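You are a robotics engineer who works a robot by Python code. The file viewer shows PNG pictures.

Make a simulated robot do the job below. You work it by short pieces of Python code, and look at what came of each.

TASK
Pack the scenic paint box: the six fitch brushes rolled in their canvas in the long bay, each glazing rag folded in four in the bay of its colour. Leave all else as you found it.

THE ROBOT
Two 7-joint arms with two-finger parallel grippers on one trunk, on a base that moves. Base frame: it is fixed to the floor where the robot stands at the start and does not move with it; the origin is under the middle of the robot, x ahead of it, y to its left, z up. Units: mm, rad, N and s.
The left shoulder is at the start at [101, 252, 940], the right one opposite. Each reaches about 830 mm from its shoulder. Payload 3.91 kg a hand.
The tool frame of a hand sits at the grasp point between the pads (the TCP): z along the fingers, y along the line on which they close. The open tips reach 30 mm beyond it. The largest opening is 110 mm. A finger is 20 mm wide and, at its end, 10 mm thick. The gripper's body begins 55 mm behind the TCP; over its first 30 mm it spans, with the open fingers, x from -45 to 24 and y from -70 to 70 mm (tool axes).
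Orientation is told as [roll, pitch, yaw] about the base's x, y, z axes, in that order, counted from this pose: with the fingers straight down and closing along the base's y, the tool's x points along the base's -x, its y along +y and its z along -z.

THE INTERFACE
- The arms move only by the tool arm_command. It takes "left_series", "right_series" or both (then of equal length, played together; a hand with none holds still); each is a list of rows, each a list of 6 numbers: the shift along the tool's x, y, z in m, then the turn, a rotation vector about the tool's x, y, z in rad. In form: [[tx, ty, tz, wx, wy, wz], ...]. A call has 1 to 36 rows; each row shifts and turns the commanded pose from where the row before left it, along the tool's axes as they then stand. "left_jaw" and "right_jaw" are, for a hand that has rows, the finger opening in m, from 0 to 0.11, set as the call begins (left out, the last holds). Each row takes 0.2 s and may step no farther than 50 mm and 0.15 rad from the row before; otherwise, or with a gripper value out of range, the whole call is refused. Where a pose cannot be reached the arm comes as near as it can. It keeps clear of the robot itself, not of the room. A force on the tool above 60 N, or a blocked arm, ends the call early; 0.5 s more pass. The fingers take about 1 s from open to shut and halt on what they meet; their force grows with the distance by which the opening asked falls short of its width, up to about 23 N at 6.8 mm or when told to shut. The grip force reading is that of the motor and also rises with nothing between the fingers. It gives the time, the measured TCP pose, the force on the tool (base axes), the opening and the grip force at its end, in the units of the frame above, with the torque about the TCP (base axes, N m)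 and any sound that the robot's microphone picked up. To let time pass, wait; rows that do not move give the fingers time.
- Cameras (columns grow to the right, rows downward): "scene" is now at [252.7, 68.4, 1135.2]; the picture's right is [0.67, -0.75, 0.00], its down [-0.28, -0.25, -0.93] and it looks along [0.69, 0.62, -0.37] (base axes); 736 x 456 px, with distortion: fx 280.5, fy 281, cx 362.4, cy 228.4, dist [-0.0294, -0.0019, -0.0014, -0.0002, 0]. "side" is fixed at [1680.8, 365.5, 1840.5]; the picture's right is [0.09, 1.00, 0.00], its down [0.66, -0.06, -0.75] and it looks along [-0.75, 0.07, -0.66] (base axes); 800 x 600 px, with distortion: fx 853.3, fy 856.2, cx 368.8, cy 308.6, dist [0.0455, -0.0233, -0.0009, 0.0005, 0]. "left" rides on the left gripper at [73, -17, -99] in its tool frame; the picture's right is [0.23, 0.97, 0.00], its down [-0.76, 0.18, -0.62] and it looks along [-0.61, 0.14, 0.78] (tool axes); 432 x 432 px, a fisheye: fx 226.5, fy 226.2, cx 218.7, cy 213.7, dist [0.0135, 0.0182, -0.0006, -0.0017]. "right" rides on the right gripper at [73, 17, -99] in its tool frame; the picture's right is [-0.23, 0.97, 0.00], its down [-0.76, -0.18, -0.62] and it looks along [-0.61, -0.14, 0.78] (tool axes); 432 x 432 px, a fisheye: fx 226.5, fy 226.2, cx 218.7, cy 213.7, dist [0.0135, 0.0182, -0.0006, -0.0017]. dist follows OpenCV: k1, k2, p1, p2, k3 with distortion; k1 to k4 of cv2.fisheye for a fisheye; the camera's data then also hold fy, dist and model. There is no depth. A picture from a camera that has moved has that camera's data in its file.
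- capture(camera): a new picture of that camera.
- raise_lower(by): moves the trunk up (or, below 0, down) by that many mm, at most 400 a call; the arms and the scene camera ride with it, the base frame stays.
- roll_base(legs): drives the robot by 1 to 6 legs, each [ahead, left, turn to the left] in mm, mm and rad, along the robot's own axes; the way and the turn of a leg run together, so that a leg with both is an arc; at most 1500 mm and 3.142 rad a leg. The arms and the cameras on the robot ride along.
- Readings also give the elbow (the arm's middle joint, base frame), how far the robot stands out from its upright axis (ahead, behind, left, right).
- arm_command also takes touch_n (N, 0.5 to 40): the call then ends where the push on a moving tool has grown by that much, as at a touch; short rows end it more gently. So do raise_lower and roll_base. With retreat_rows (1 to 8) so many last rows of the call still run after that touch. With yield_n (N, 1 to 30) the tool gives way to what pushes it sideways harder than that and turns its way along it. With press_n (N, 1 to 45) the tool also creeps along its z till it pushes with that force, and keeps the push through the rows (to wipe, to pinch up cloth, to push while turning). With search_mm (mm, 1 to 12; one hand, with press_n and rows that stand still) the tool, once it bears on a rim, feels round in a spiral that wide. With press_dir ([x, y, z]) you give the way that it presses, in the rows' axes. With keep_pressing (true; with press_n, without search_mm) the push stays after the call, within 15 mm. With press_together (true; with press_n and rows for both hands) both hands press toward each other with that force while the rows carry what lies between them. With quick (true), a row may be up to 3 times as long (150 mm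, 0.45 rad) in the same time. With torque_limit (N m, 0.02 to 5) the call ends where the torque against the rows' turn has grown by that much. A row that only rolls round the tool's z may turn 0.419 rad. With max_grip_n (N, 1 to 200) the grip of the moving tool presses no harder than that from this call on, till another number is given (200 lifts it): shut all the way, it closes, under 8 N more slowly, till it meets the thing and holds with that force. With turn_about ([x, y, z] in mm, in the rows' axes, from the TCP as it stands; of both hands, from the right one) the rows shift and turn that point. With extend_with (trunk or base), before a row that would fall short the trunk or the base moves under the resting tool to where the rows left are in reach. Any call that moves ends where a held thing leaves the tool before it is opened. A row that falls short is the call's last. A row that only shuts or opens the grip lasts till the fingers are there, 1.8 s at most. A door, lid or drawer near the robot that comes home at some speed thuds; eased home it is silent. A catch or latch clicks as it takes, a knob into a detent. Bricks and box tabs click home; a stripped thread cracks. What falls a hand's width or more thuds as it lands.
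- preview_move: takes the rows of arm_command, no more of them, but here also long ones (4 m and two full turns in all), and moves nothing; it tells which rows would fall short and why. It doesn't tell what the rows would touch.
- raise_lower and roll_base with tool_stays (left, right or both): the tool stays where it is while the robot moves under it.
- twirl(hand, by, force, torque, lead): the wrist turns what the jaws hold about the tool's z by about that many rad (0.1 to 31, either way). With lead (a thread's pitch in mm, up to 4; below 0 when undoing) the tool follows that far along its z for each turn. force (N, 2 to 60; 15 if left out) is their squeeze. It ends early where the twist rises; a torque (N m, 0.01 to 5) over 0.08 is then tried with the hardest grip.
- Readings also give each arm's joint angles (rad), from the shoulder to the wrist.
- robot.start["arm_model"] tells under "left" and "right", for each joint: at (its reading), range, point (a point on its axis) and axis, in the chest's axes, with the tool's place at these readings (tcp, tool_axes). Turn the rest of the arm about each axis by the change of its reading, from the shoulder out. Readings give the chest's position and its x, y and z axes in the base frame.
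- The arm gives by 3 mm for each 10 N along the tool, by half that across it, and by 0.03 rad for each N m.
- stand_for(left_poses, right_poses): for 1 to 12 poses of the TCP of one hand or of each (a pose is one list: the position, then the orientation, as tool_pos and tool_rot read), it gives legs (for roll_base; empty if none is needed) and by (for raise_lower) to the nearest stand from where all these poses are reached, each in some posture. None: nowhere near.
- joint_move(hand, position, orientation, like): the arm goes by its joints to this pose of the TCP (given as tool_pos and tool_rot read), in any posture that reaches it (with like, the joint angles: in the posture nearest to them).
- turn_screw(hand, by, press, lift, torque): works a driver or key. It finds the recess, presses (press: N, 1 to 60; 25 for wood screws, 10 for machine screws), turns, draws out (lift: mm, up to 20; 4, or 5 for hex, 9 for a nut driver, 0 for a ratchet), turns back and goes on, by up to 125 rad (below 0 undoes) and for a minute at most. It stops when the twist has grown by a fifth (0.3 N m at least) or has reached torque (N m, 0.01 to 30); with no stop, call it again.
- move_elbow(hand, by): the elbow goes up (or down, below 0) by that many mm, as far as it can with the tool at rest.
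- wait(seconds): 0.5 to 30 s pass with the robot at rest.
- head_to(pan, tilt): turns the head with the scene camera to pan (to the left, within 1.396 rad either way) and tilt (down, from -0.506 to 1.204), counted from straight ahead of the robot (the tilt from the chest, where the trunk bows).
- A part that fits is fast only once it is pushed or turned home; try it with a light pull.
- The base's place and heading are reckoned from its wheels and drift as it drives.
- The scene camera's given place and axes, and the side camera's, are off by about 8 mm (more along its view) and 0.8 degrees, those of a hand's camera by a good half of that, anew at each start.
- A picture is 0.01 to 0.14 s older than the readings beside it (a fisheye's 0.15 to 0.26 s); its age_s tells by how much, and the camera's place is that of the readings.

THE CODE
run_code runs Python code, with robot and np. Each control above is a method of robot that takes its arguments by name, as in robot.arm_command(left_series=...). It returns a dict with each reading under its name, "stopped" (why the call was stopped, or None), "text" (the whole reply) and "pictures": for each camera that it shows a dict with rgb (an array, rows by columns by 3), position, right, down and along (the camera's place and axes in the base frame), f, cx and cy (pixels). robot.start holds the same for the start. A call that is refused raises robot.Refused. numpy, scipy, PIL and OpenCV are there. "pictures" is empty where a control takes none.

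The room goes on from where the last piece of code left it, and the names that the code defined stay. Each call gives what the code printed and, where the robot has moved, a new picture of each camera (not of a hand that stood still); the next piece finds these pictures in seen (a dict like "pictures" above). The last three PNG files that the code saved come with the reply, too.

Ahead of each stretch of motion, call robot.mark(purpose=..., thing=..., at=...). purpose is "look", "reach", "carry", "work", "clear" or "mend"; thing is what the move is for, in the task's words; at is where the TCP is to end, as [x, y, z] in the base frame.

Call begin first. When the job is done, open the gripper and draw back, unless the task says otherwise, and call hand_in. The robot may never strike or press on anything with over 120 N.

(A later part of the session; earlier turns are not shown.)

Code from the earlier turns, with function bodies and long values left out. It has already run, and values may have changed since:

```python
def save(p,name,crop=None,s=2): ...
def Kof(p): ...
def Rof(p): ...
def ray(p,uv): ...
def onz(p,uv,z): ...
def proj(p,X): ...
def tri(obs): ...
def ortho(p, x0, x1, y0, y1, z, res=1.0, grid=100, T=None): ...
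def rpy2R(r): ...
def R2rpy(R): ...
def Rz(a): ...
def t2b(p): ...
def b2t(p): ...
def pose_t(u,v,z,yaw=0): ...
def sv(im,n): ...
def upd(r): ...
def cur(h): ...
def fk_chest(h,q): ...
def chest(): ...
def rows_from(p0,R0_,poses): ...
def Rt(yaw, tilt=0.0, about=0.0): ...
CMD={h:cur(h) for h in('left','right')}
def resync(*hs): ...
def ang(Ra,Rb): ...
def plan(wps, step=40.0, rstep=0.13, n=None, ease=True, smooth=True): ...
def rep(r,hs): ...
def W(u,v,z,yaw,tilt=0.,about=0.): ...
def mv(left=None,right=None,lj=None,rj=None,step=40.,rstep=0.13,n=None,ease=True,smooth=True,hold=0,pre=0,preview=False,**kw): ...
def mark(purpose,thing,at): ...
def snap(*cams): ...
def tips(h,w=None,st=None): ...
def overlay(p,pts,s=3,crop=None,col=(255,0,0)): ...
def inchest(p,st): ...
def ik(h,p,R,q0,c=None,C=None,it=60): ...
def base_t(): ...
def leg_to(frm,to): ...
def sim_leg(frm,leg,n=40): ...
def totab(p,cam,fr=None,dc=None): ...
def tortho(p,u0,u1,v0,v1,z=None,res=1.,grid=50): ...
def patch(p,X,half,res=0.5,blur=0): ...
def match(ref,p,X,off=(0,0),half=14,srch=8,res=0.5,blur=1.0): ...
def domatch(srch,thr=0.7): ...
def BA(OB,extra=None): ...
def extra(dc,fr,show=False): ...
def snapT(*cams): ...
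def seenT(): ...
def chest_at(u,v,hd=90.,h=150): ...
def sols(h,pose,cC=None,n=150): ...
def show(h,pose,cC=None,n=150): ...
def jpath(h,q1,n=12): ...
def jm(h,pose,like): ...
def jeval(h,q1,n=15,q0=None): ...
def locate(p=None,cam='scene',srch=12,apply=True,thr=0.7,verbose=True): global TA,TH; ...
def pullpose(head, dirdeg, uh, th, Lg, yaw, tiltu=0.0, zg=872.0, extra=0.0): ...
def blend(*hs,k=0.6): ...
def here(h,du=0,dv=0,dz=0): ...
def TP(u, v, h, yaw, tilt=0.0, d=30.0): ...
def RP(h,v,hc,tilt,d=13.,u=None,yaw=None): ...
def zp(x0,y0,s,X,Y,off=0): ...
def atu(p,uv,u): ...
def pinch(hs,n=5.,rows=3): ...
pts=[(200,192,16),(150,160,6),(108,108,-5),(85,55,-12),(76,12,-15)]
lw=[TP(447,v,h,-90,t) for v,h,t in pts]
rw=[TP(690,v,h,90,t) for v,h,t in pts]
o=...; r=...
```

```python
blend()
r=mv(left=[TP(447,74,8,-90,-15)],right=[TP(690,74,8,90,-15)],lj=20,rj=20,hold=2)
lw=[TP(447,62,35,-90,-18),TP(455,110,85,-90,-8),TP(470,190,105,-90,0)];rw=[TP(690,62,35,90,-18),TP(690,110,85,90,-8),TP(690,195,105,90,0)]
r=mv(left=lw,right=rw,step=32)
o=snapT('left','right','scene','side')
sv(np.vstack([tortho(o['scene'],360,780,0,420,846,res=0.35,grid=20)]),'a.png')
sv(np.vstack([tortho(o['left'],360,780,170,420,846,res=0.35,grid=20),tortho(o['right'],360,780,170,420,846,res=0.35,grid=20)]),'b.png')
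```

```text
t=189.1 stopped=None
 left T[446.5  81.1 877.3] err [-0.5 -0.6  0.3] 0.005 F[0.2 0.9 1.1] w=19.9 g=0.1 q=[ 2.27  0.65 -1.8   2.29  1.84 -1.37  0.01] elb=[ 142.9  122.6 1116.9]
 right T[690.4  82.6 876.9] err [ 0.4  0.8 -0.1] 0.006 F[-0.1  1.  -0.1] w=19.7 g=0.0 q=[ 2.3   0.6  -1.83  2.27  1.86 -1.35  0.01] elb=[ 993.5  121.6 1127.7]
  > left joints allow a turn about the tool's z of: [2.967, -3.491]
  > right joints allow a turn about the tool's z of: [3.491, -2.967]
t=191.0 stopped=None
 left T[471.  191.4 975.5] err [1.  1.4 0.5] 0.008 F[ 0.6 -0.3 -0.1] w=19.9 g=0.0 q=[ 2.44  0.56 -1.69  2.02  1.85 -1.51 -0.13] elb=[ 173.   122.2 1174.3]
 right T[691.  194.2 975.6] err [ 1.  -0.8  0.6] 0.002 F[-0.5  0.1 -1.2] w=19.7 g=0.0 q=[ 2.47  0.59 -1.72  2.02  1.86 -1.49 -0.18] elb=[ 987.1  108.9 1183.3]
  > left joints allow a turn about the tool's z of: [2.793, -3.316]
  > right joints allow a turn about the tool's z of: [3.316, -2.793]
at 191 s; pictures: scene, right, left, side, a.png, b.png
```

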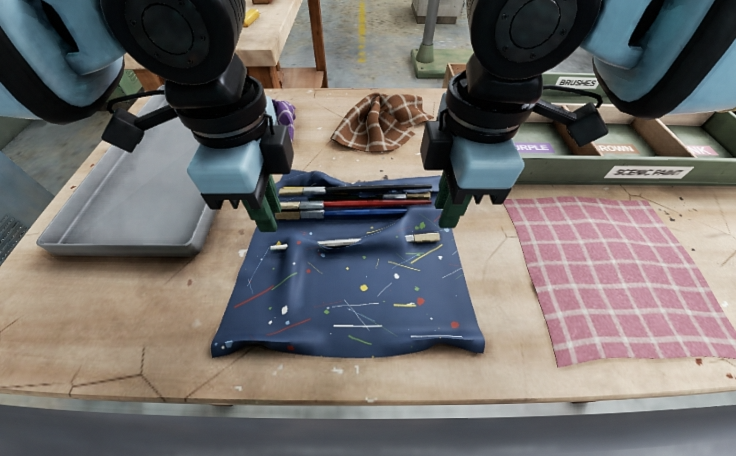

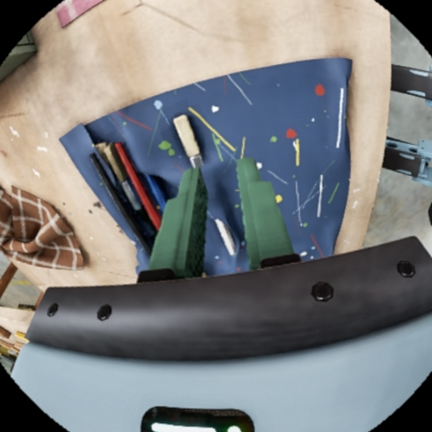

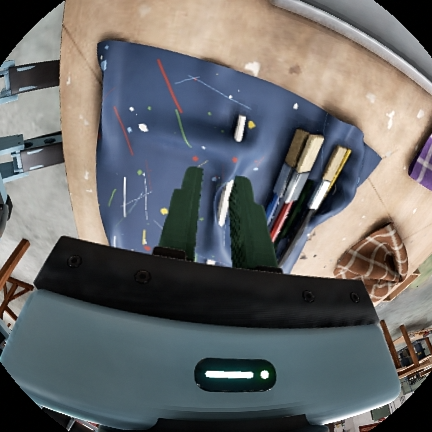

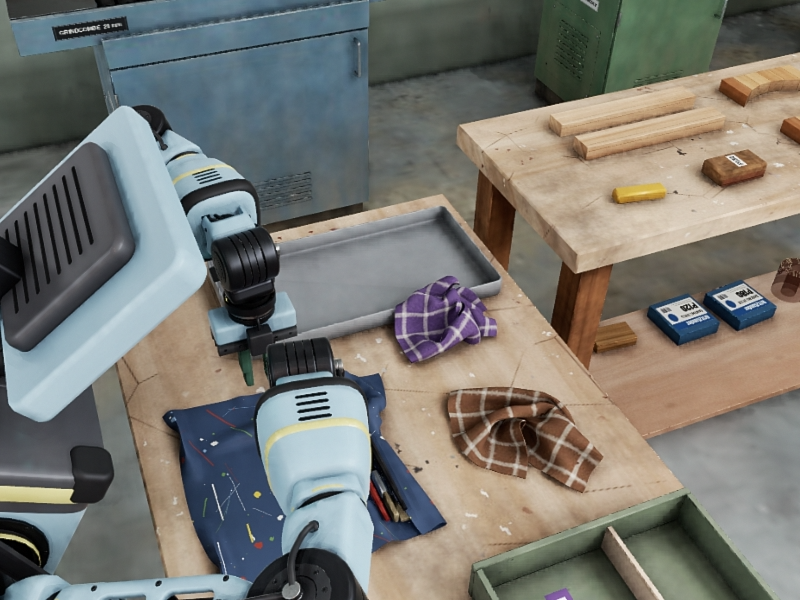

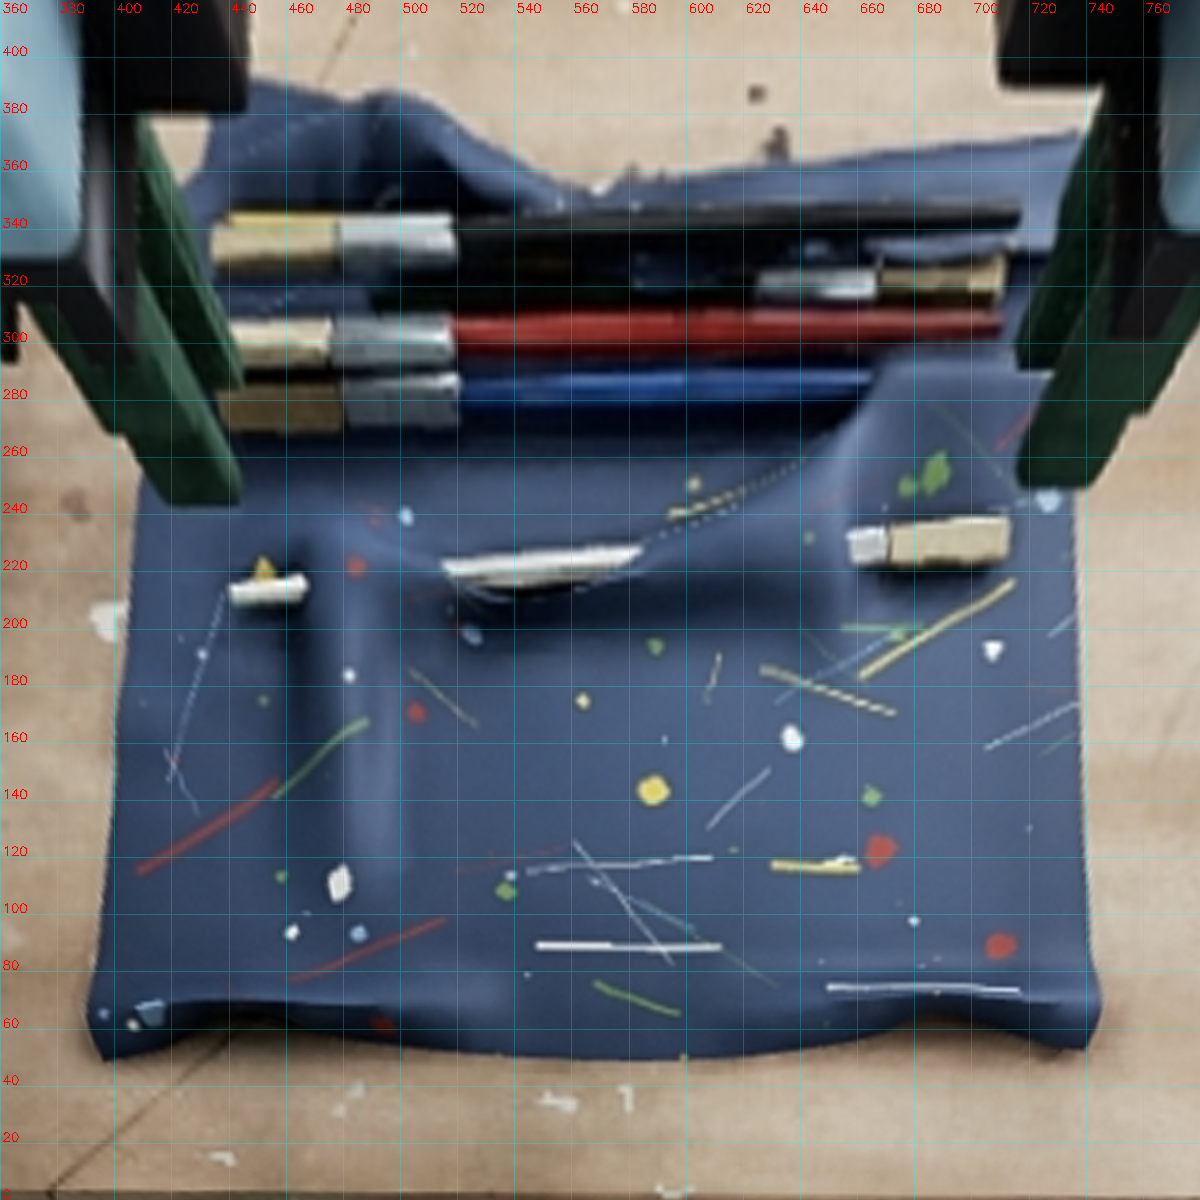

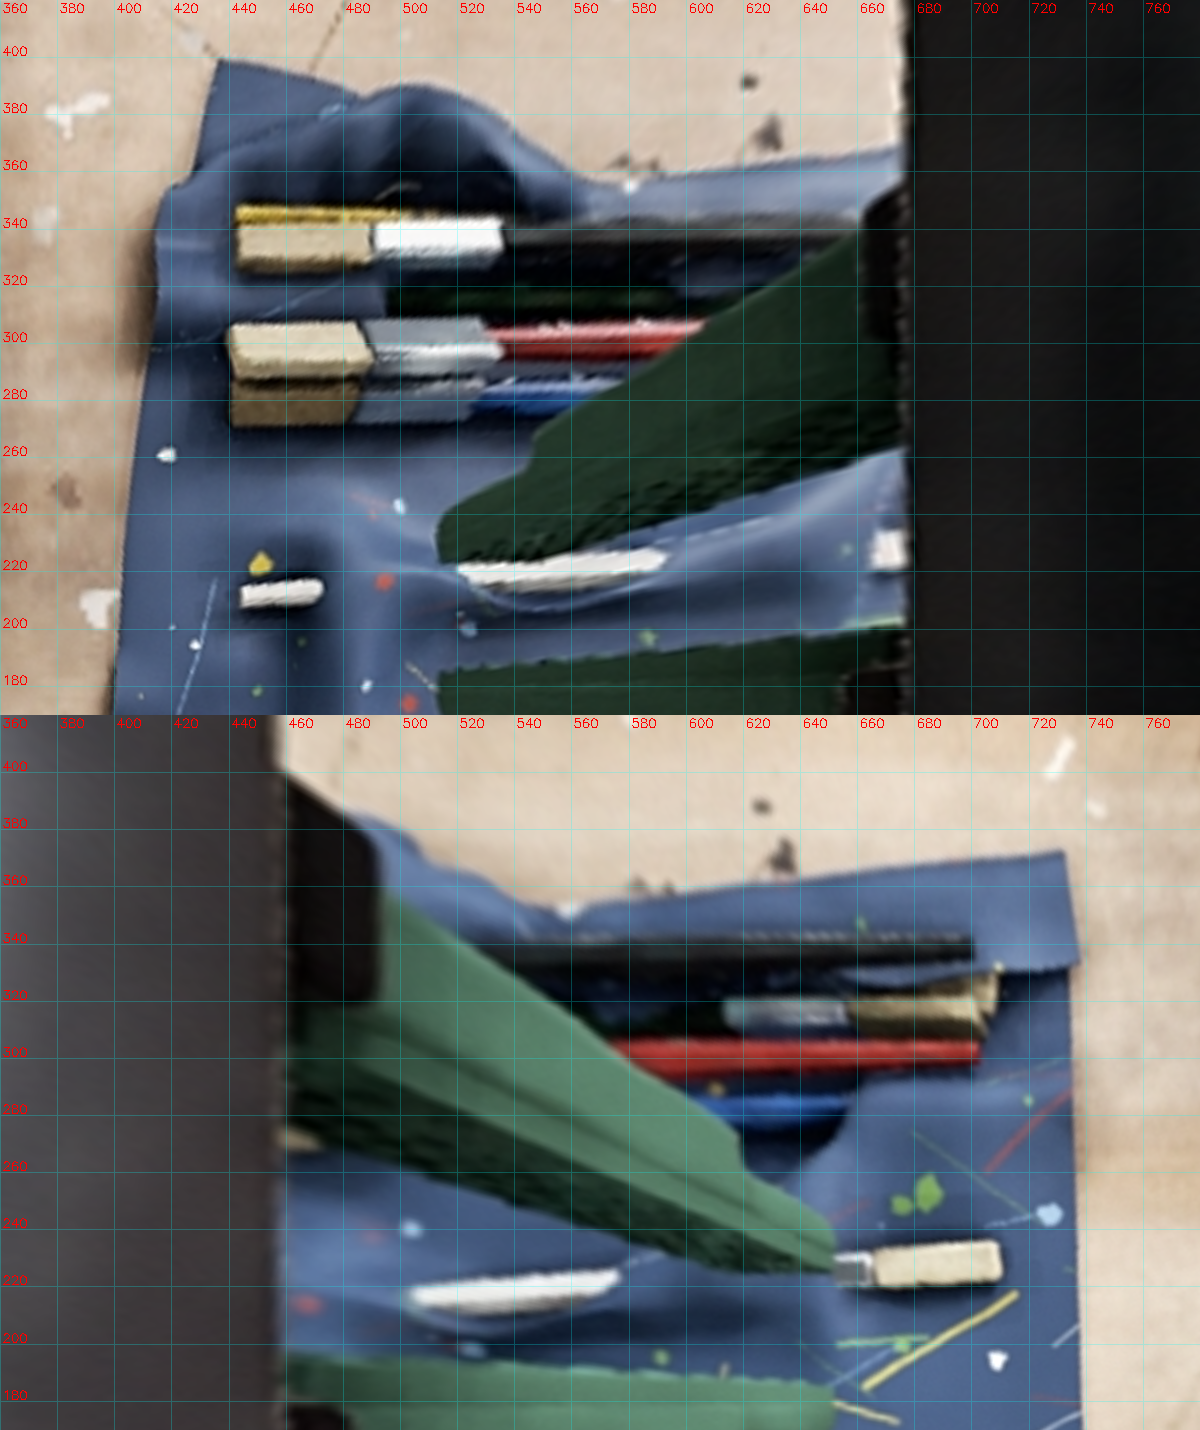

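```python
blend()
mark('mend','white fitch brush',[684,227,874])
r=mv(left=[TP(452,183,40,-90),TP(450,181,5,-90)],right=[TP(684,227,40,93.6),TP(684,227,5,93.6)],lj=12,rj=34,step=28)
r=mv(left=[],hold=3,press_n=6,keep_pressing=True)
r=mv(right=[],rj=0,hold=3)
o=snapT('right','left')
sv(np.hstack([overlay(o['left'],None,2,(60,40,420,280)),overlay(o['right'],None,2,(0,40,360,280))]),'a.png')
```

```text
t=192.3 stopped=None
 left T[448.9 179.8 873.4] err [-1.1 -1.2 -1.6] 0.010 F[0.2 0.4 0.4] w=12.0 g=0.0 q=[ 2.29  0.62 -1.83  2.12  1.61 -1.37 -0.09] elb=[ 150.   123.4 1125.1]
 right T[684.  227.1 875.5] err [0.  0.1 0.5] 0.005 F[ 0.6 -0.1 -0.2] w=33.7 g=0.0 q=[ 2.29  0.53 -1.84  1.92  1.66 -1.35 -0.28] elb=[ 969.5  136.5 1129.2]
  > left joints allow a turn about the tool's z of: [2.793, -3.316]
  > right joints allow a turn about the tool's z of: [3.316, -2.618]
t=193.3 stopped=None
 left T[448.4 180.1 871.1] err [-1.6 -0.9 -3.9] 0.009 F[ 1.9 -1.2  7.1] w=11.9 g=0.0 q=[ 2.28  0.62 -1.83  2.13  1.6  -1.36 -0.09] elb=[ 152.8  123.9 1124.8]
  > left joints allow a turn about the tool's z of: [2.793, -2.967]
  resync left
t=194.2 stopped=None
 right T[683.5 227.9 875.1] err [-0.5  0.9  0.1] 0.007 F[ 0.  -0.5 -0.2] w=15.0 g=22.9 q=[ 2.29  0.53 -1.84  1.92  1.66 -1.35 -0.29] elb=[ 969.5  136.5 1129.2]
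  > right joints allow a turn about the tool's z of: [3.316, -2.618]
at 194 s; pictures: scene, right, left, side, a.png
```

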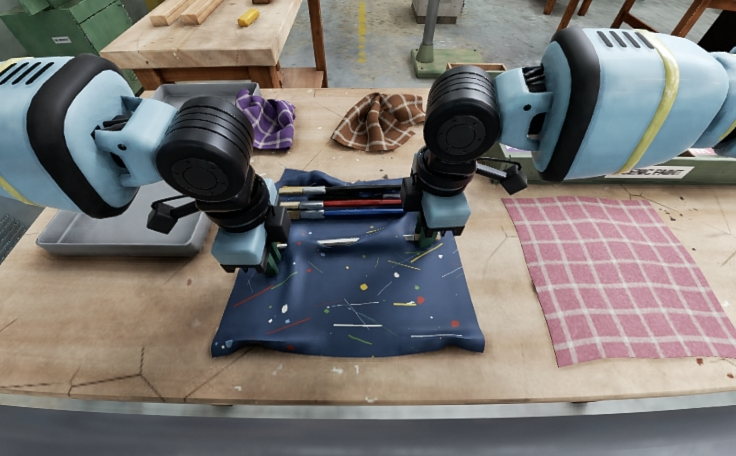

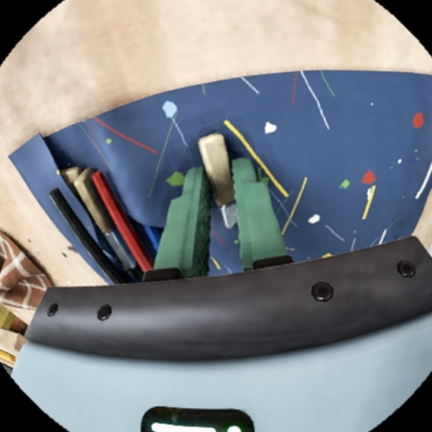

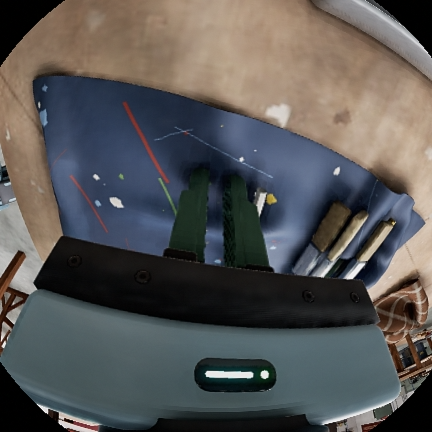

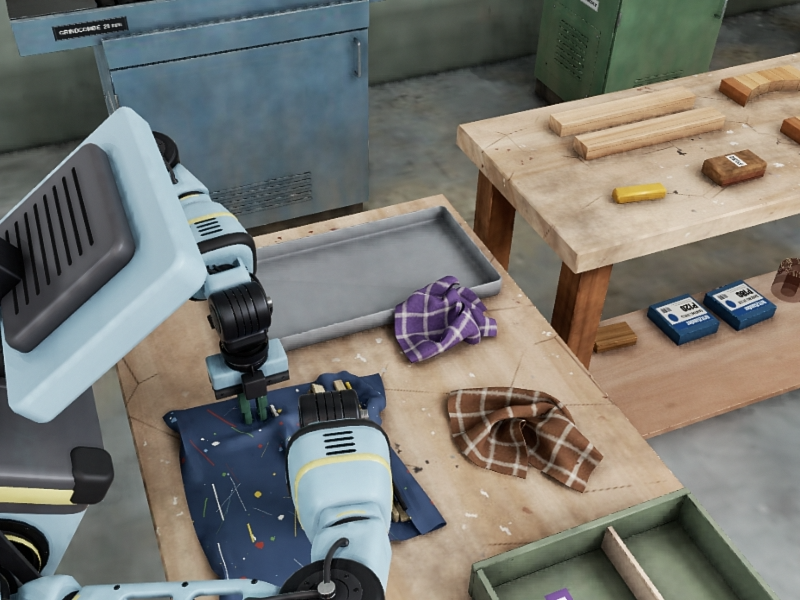

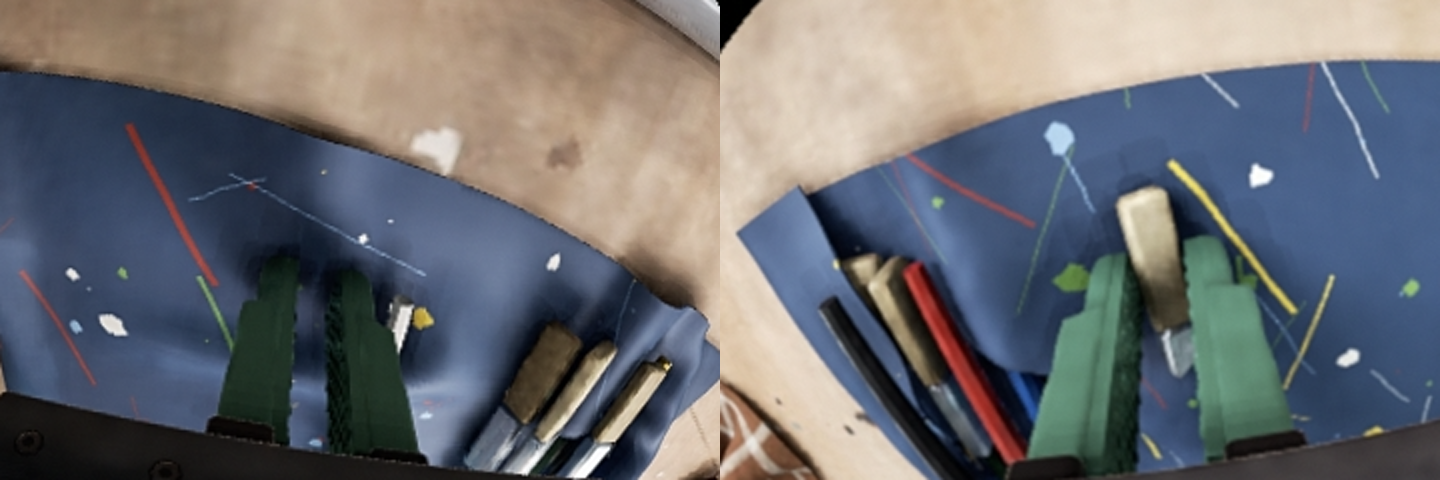

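```python
P=snapT('scene','side','left','right')
print(P.keys())
sv(P['scene']['rgb'],'a.png')
sv(tortho(P['scene'],350,850,0,450,845,0.5,True) if False else P['side']['rgb'],'b.png')
sv(np.hstack([P['left']['rgb'],P['right']['rgb']]),'c.png')
```

```text
dict_keys(['scene', 'side', 'left', 'right'])
at 194 s; pictures: a.png, b.png, c.png
```

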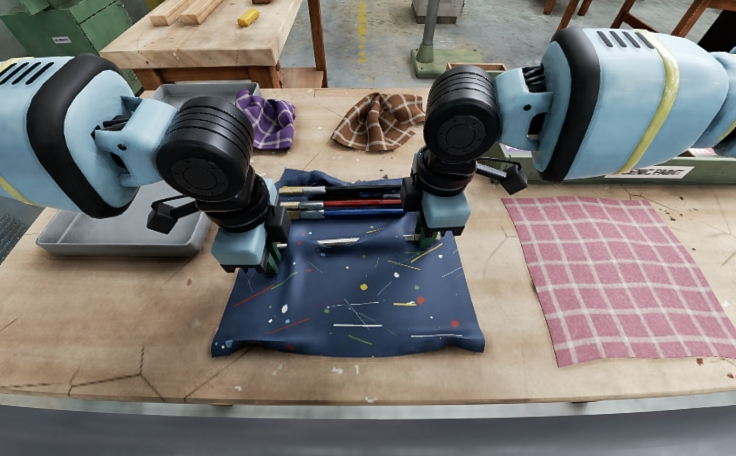

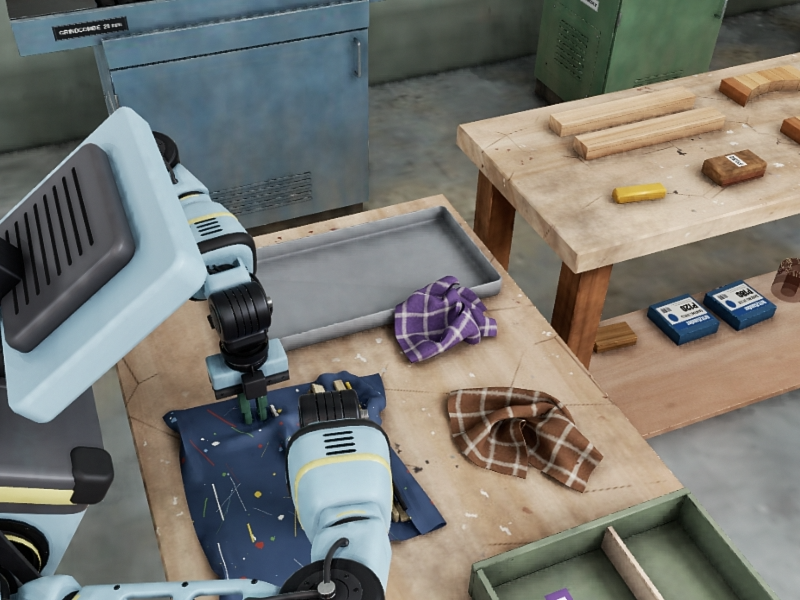

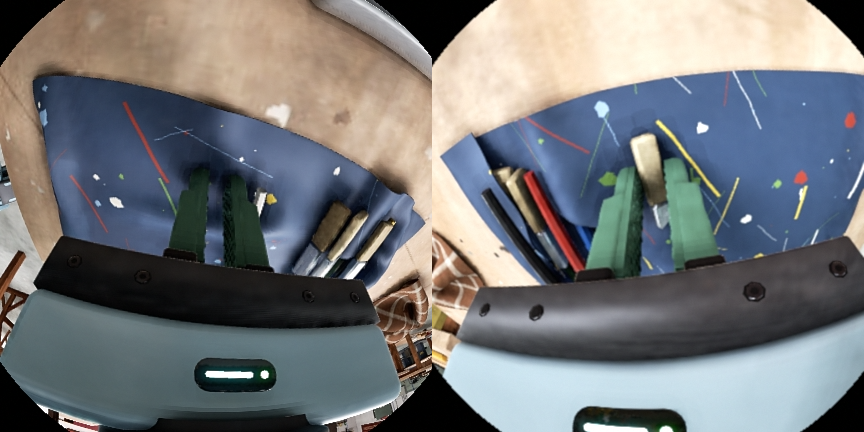

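```python
print(b2t(CMD['right'][0]),b2t(cur('right')[0]))
d=np.array([np.cos(np.radians(3.6)),np.sin(np.radians(3.6))])
mark('mend','white fitch brush',[684+230*d[0],228+230*d[1],885])
r=mv(right=[here('right',110*d[0],110*d[1],4)],step=18,touch_n=8)
P=snapT('scene','side','right')
sv(overlay(P['scene'],None,3,(200,130,580,370)),'a.png')
```

```text
[684. 227. 875.] [683.5 227.9 875.1]
t=199.2 stopped=None
 right T[793.9 232.4 877.3] err [ 0.2 -1.5 -1.7] 0.007 F[-1.  -0.5  0.1] w=14.6 g=22.8 q=[ 2.3   0.83 -1.87  1.99  1.63 -1.38 -0.52] elb=[1050.6   77.1 1123.8]
  > right joints allow a turn about the tool's z of: [3.491, -2.443]
at 200 s; pictures: scene, right, side, a.png
```

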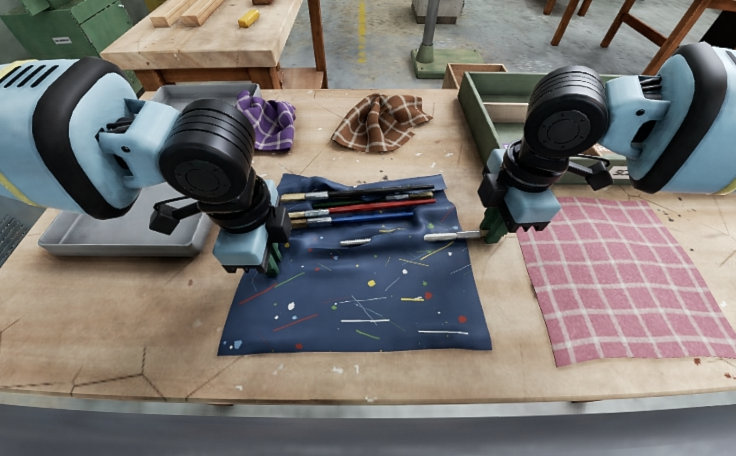

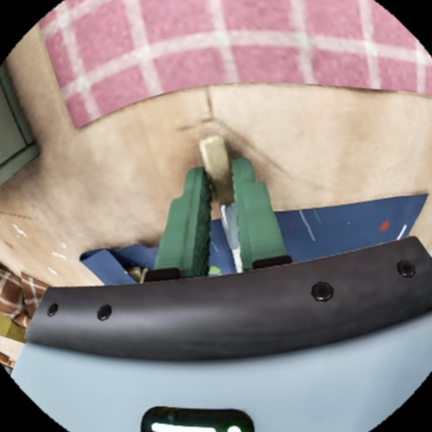

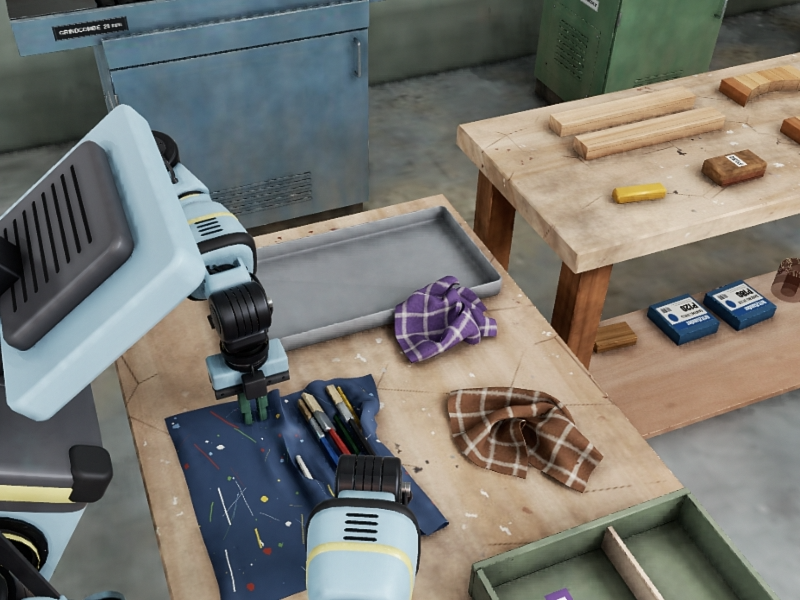

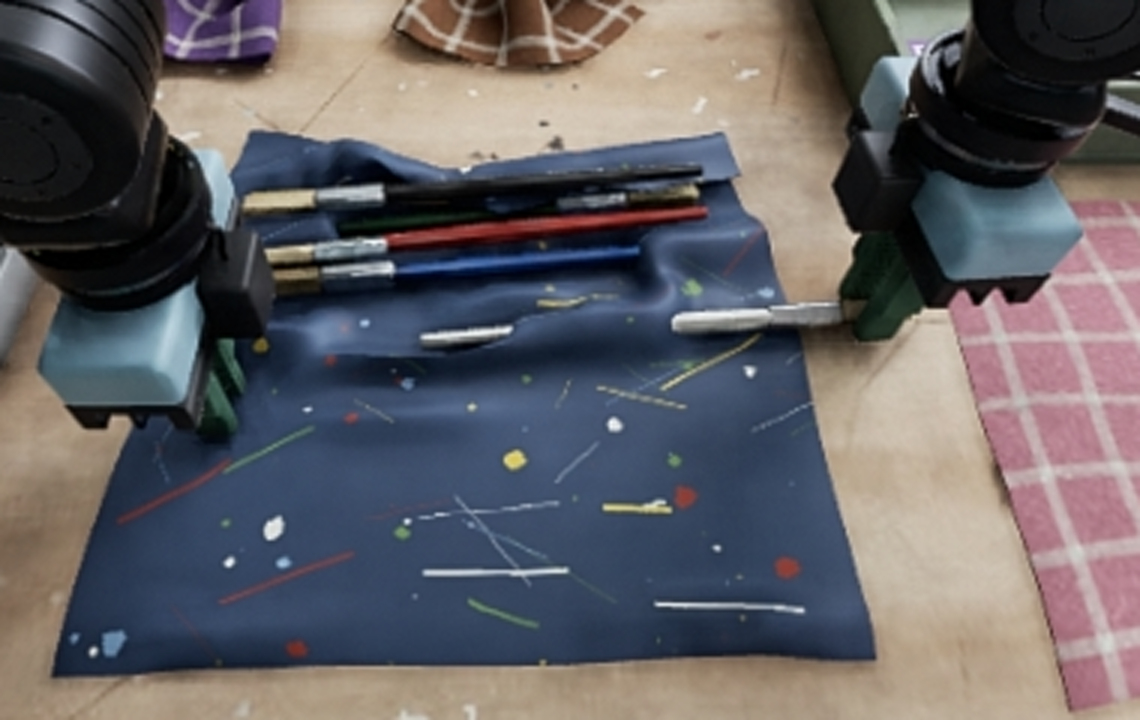

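```python
S=P['scene']
for X,Y in[(420,340),(512,330),(673,320),(860,312)]:
    print(onz(S,zp(200,130,3,X,Y),848))
sv(tortho(S,350,850,0,450,846,0.5),'a.png')
```

```text
[551.  219.3 848. ]
[600.2 225.4 848. ]
[687.8 231.3 848. ]
[791.7 235.7 848. ]
at 200 s; pictures: a.png
```

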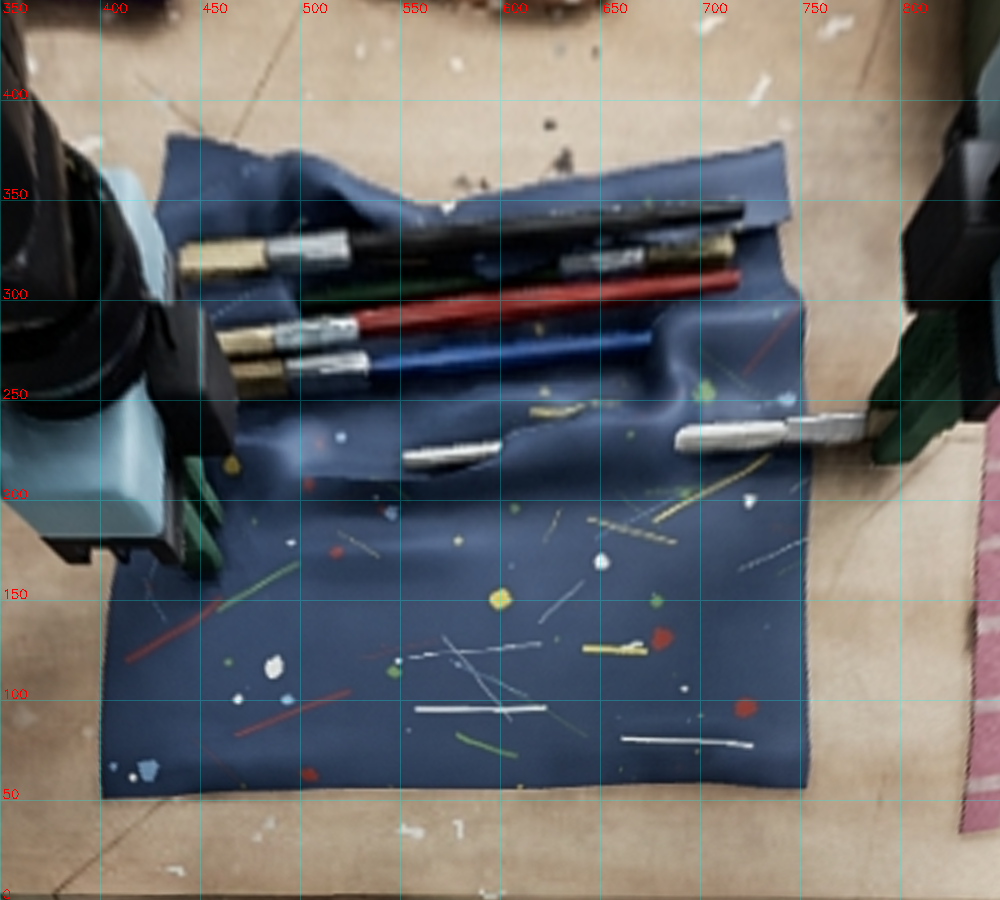

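```python
mark('mend','white fitch brush',[950,243,888])
r=mv(right=[here('right',40*d[0],40*d[1],4),here('right',158*d[0],158*d[1],10)],step=18,touch_n=8)
P=snapT('scene','side','right')
sv(tortho(P['scene'],350,1000,0,450,846,0.6),'a.png')
```

```text
t=206.4 stopped=None
 right T[951.9 244.  889.3] err [0.4 0.2 0.3] 0.007 F[-0.   0.2  0.2] w=14.6 g=22.9 q=[ 2.39  1.17 -1.92  1.87  1.65 -1.45 -0.96] elb=[1118.6   -8.3 1116.1]
  > right joints allow a turn about the tool's z of: [3.84, -1.92]
at 207 s; pictures: scene, right, side, a.png
```

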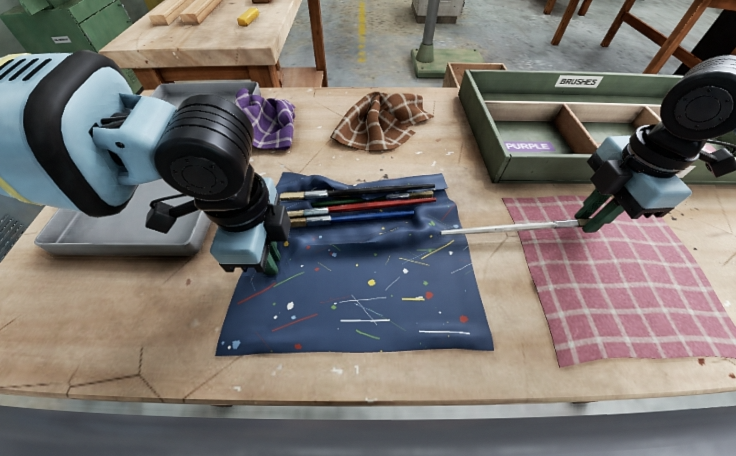

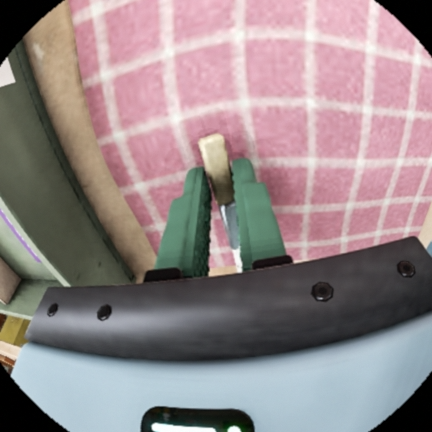

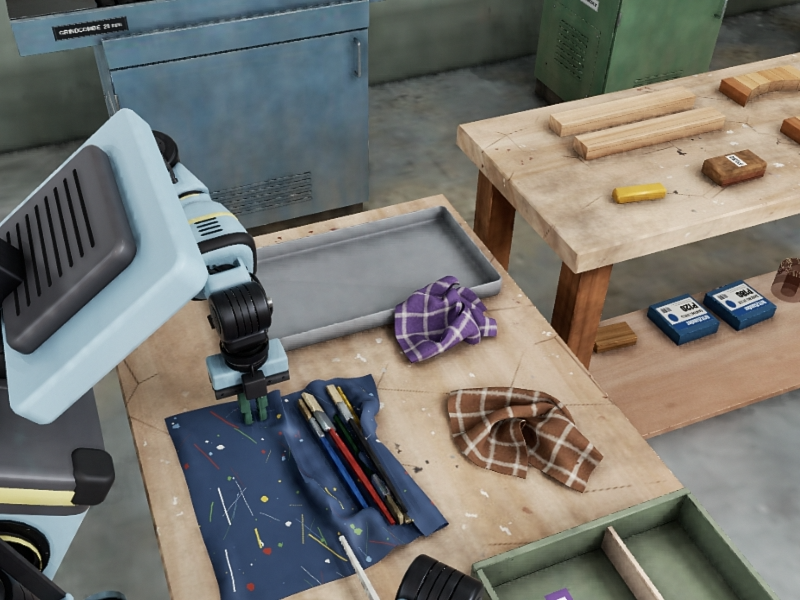

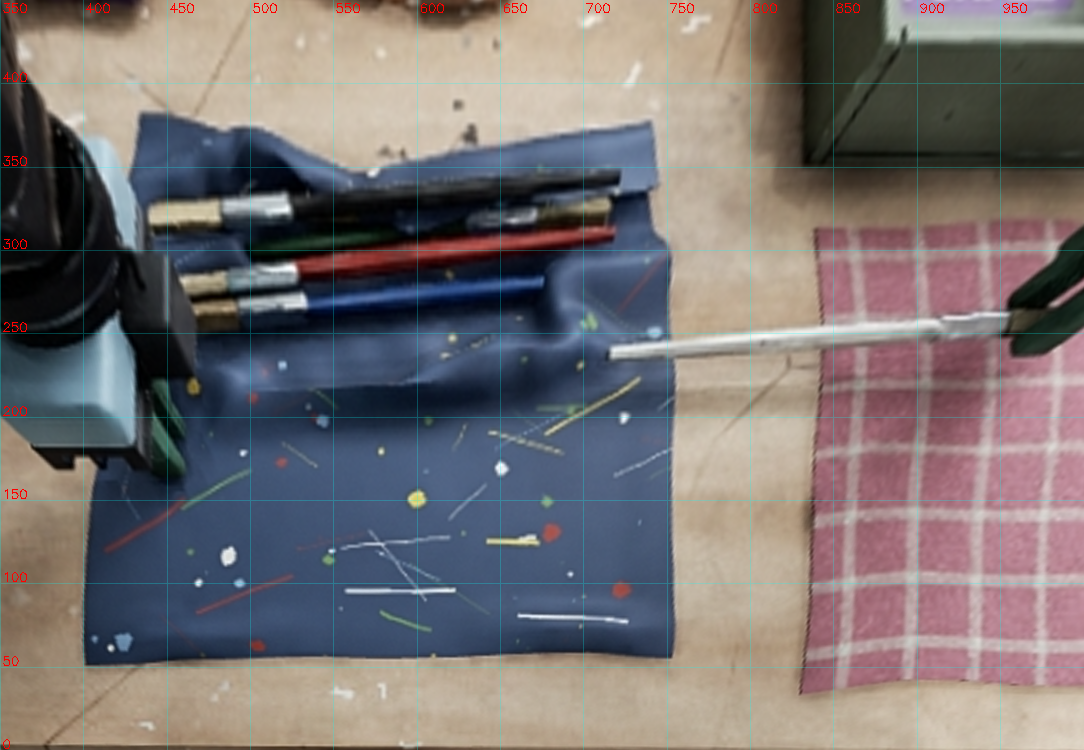

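```python
PL=snapT('left')
sv(overlay(P['scene'],None,6,(260,160,470,260)),'a.png')
sv(overlay(P['side'],None,5,(260,360,470,580)),'b.png')
sv(overlay(PL['left'],None,5,(230,150,432,330)),'c.png')
```

```text
at 207 s; pictures: a.png, b.png, c.png
```

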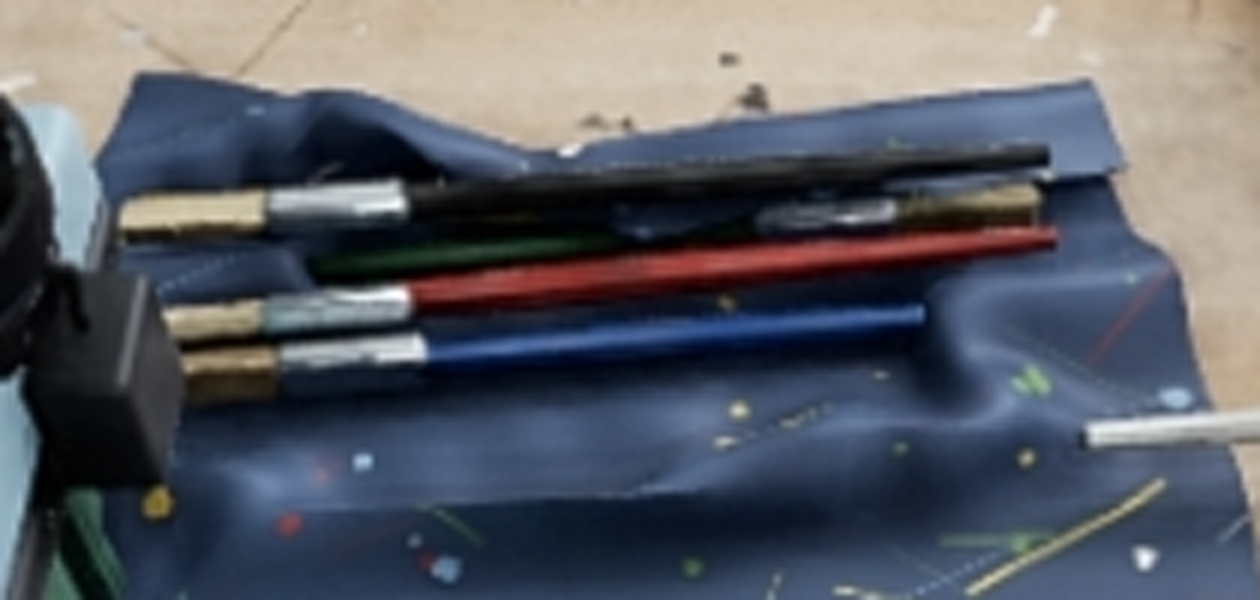

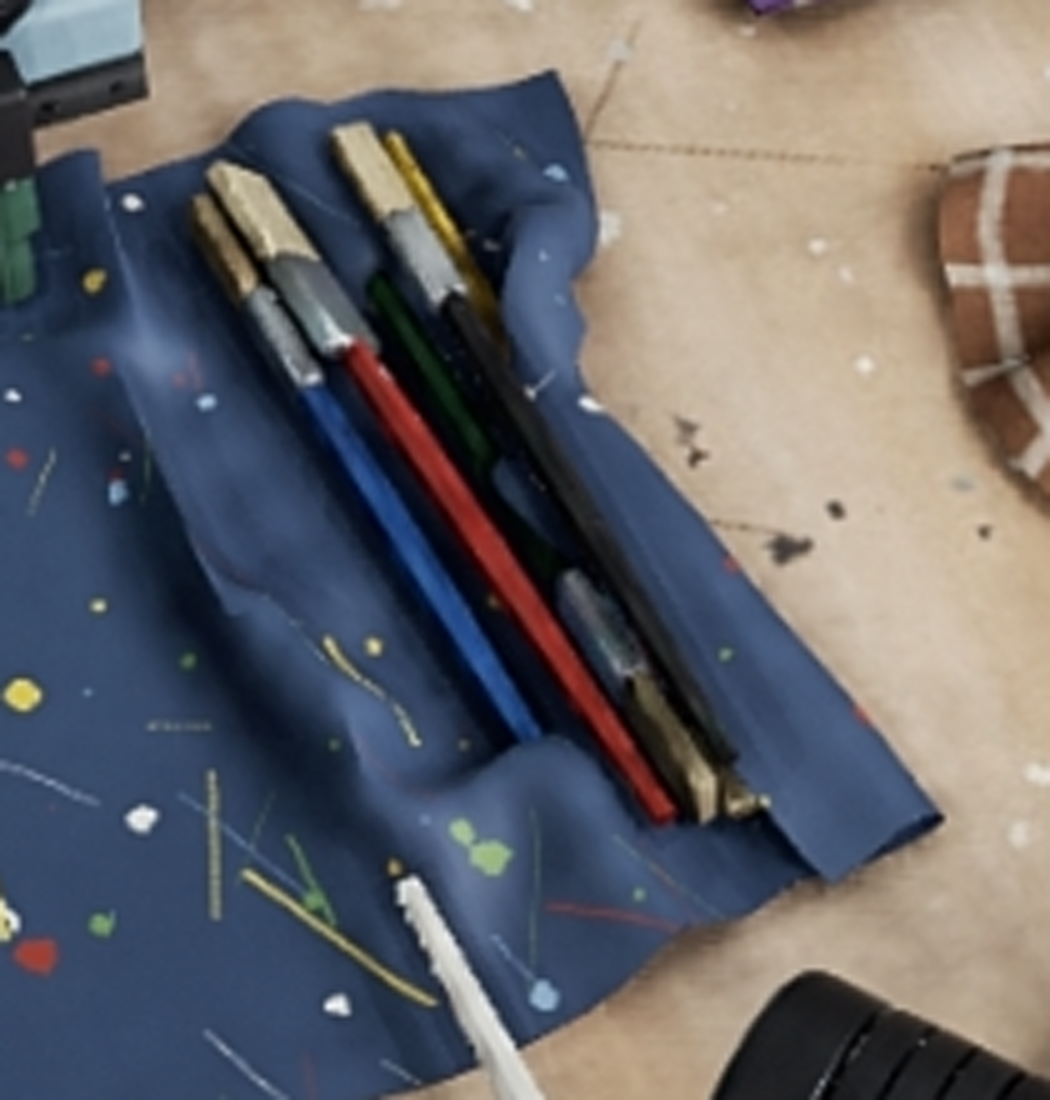

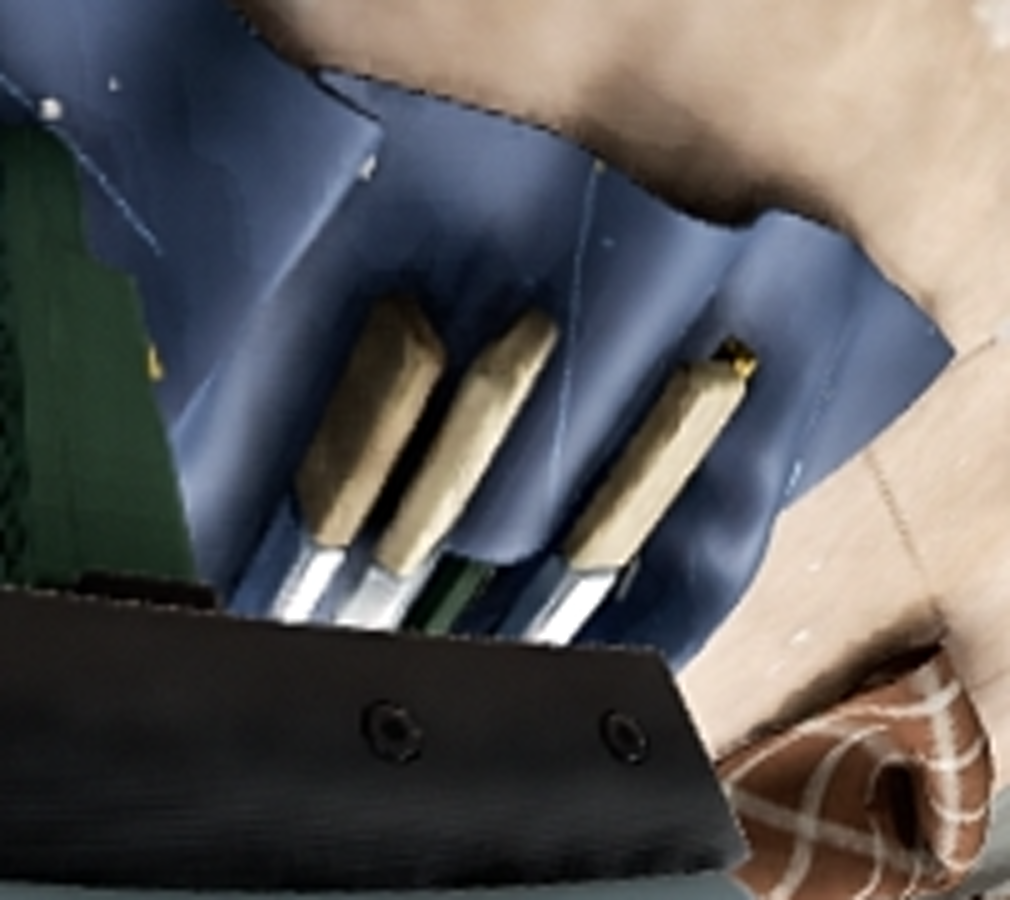

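```python
S,D=P['scene'],P['side']
def T2(a,b): return tri([(S,zp(260,160,6,*a)),(D,zp(260,360,5,*b))])
for n,a,b in[('black j',(408,197),(450,297)),('black tip',(1048,155),(730,757)),('black end',(122,218),(352,125)),
 ('red j',(410,298),(352,343)),('red tip',(1055,238),(665,818)),('blue j',(425,347),(310,385)),('blue entry',(925,313),(533,740)),
 ('green j',(760,217),(568,572)),('green end',(1037,200),(707,805)),('green entry',(310,268),(378,283)),('white tip',(1085,435),(405,880))]:
    print(n,T2(a,b))
```

```text
black j (array([527.8, 309.3, 866.2]), [0.6, 0.6])
black tip (array([712.4, 320.2, 870.8]), [0.4, 0.4])
black end (array([444.3, 307.9, 859.6]), [0.6, 0.6])
red j (array([529.8, 276.9, 860.8]), [1.0, 1.0])
red tip (array([714.4, 300.7, 856.6]), [0.1, 0.1])
blue j (array([535.1, 262. , 855.9]), [0.3, 0.3])
blue entry (array([674.7, 277.7, 851.5]), [0.6, 0.6])
green j (array([629.5, 306.9, 858.6]), [0.3, 0.3])
green end (array([712.5, 314.9, 855.1]), [1.6, 1.6])
green entry (array([499. , 296.6, 849. ]), [0.4, 0.4])
white tip (array([709.7, 227.5, 861.8]), [0.0, 0.0])
at 207 s; pictures: none, as the robot has not moved
```

```python
resync('left')
mark('carry','white fitch brush onto the canvas',[686,183,875])
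r=mv(left=[W(452,190,925,-90),W(520,290,940,-88),TP(541,310.3,44,-87)],
     right=[W(915,208,903,92.5),W(740,186,896,91),W(687,183,880,90.7)],lj=27,step=35)
P=snapT('scene','side','left','right')
sv(overlay(P['left'],[[541,310.3,866.6],[527.8,309.3,866.2],[444.3,307.9,859.6]],3,(90,70,330,300)),'a.png')
sv(tortho(P['scene'],350,850,0,450,850,0.5),'b.png')
```

```text
t=209.3 stopped=None
 left T[541.9 311.4 911.3] err [ 0.9  1.1 -2.7] 0.012 F[ 0.5  1.1 -0.1] w=26.7 g=0.1 q=[ 2.27  0.24 -1.75  1.43  1.75 -1.46 -0.35] elb=[ 271.5  166.7 1128.9]
 right T[686.8 184.  881.2] err [-0.2  1.   1.2] 0.008 F[-0.3 -0.1 -0.7] w=14.6 g=23.2 q=[ 2.31  0.58 -1.84  2.09  1.65 -1.35 -0.11] elb=[ 982.4  126.5 1134.6]
  > left joints allow a turn about the tool's z of: [2.618, -3.665]
  > right joints allow a turn about the tool's z of: [3.142, -2.793]
at 209 s; pictures: scene, right, left, side, a.png, b.png
```

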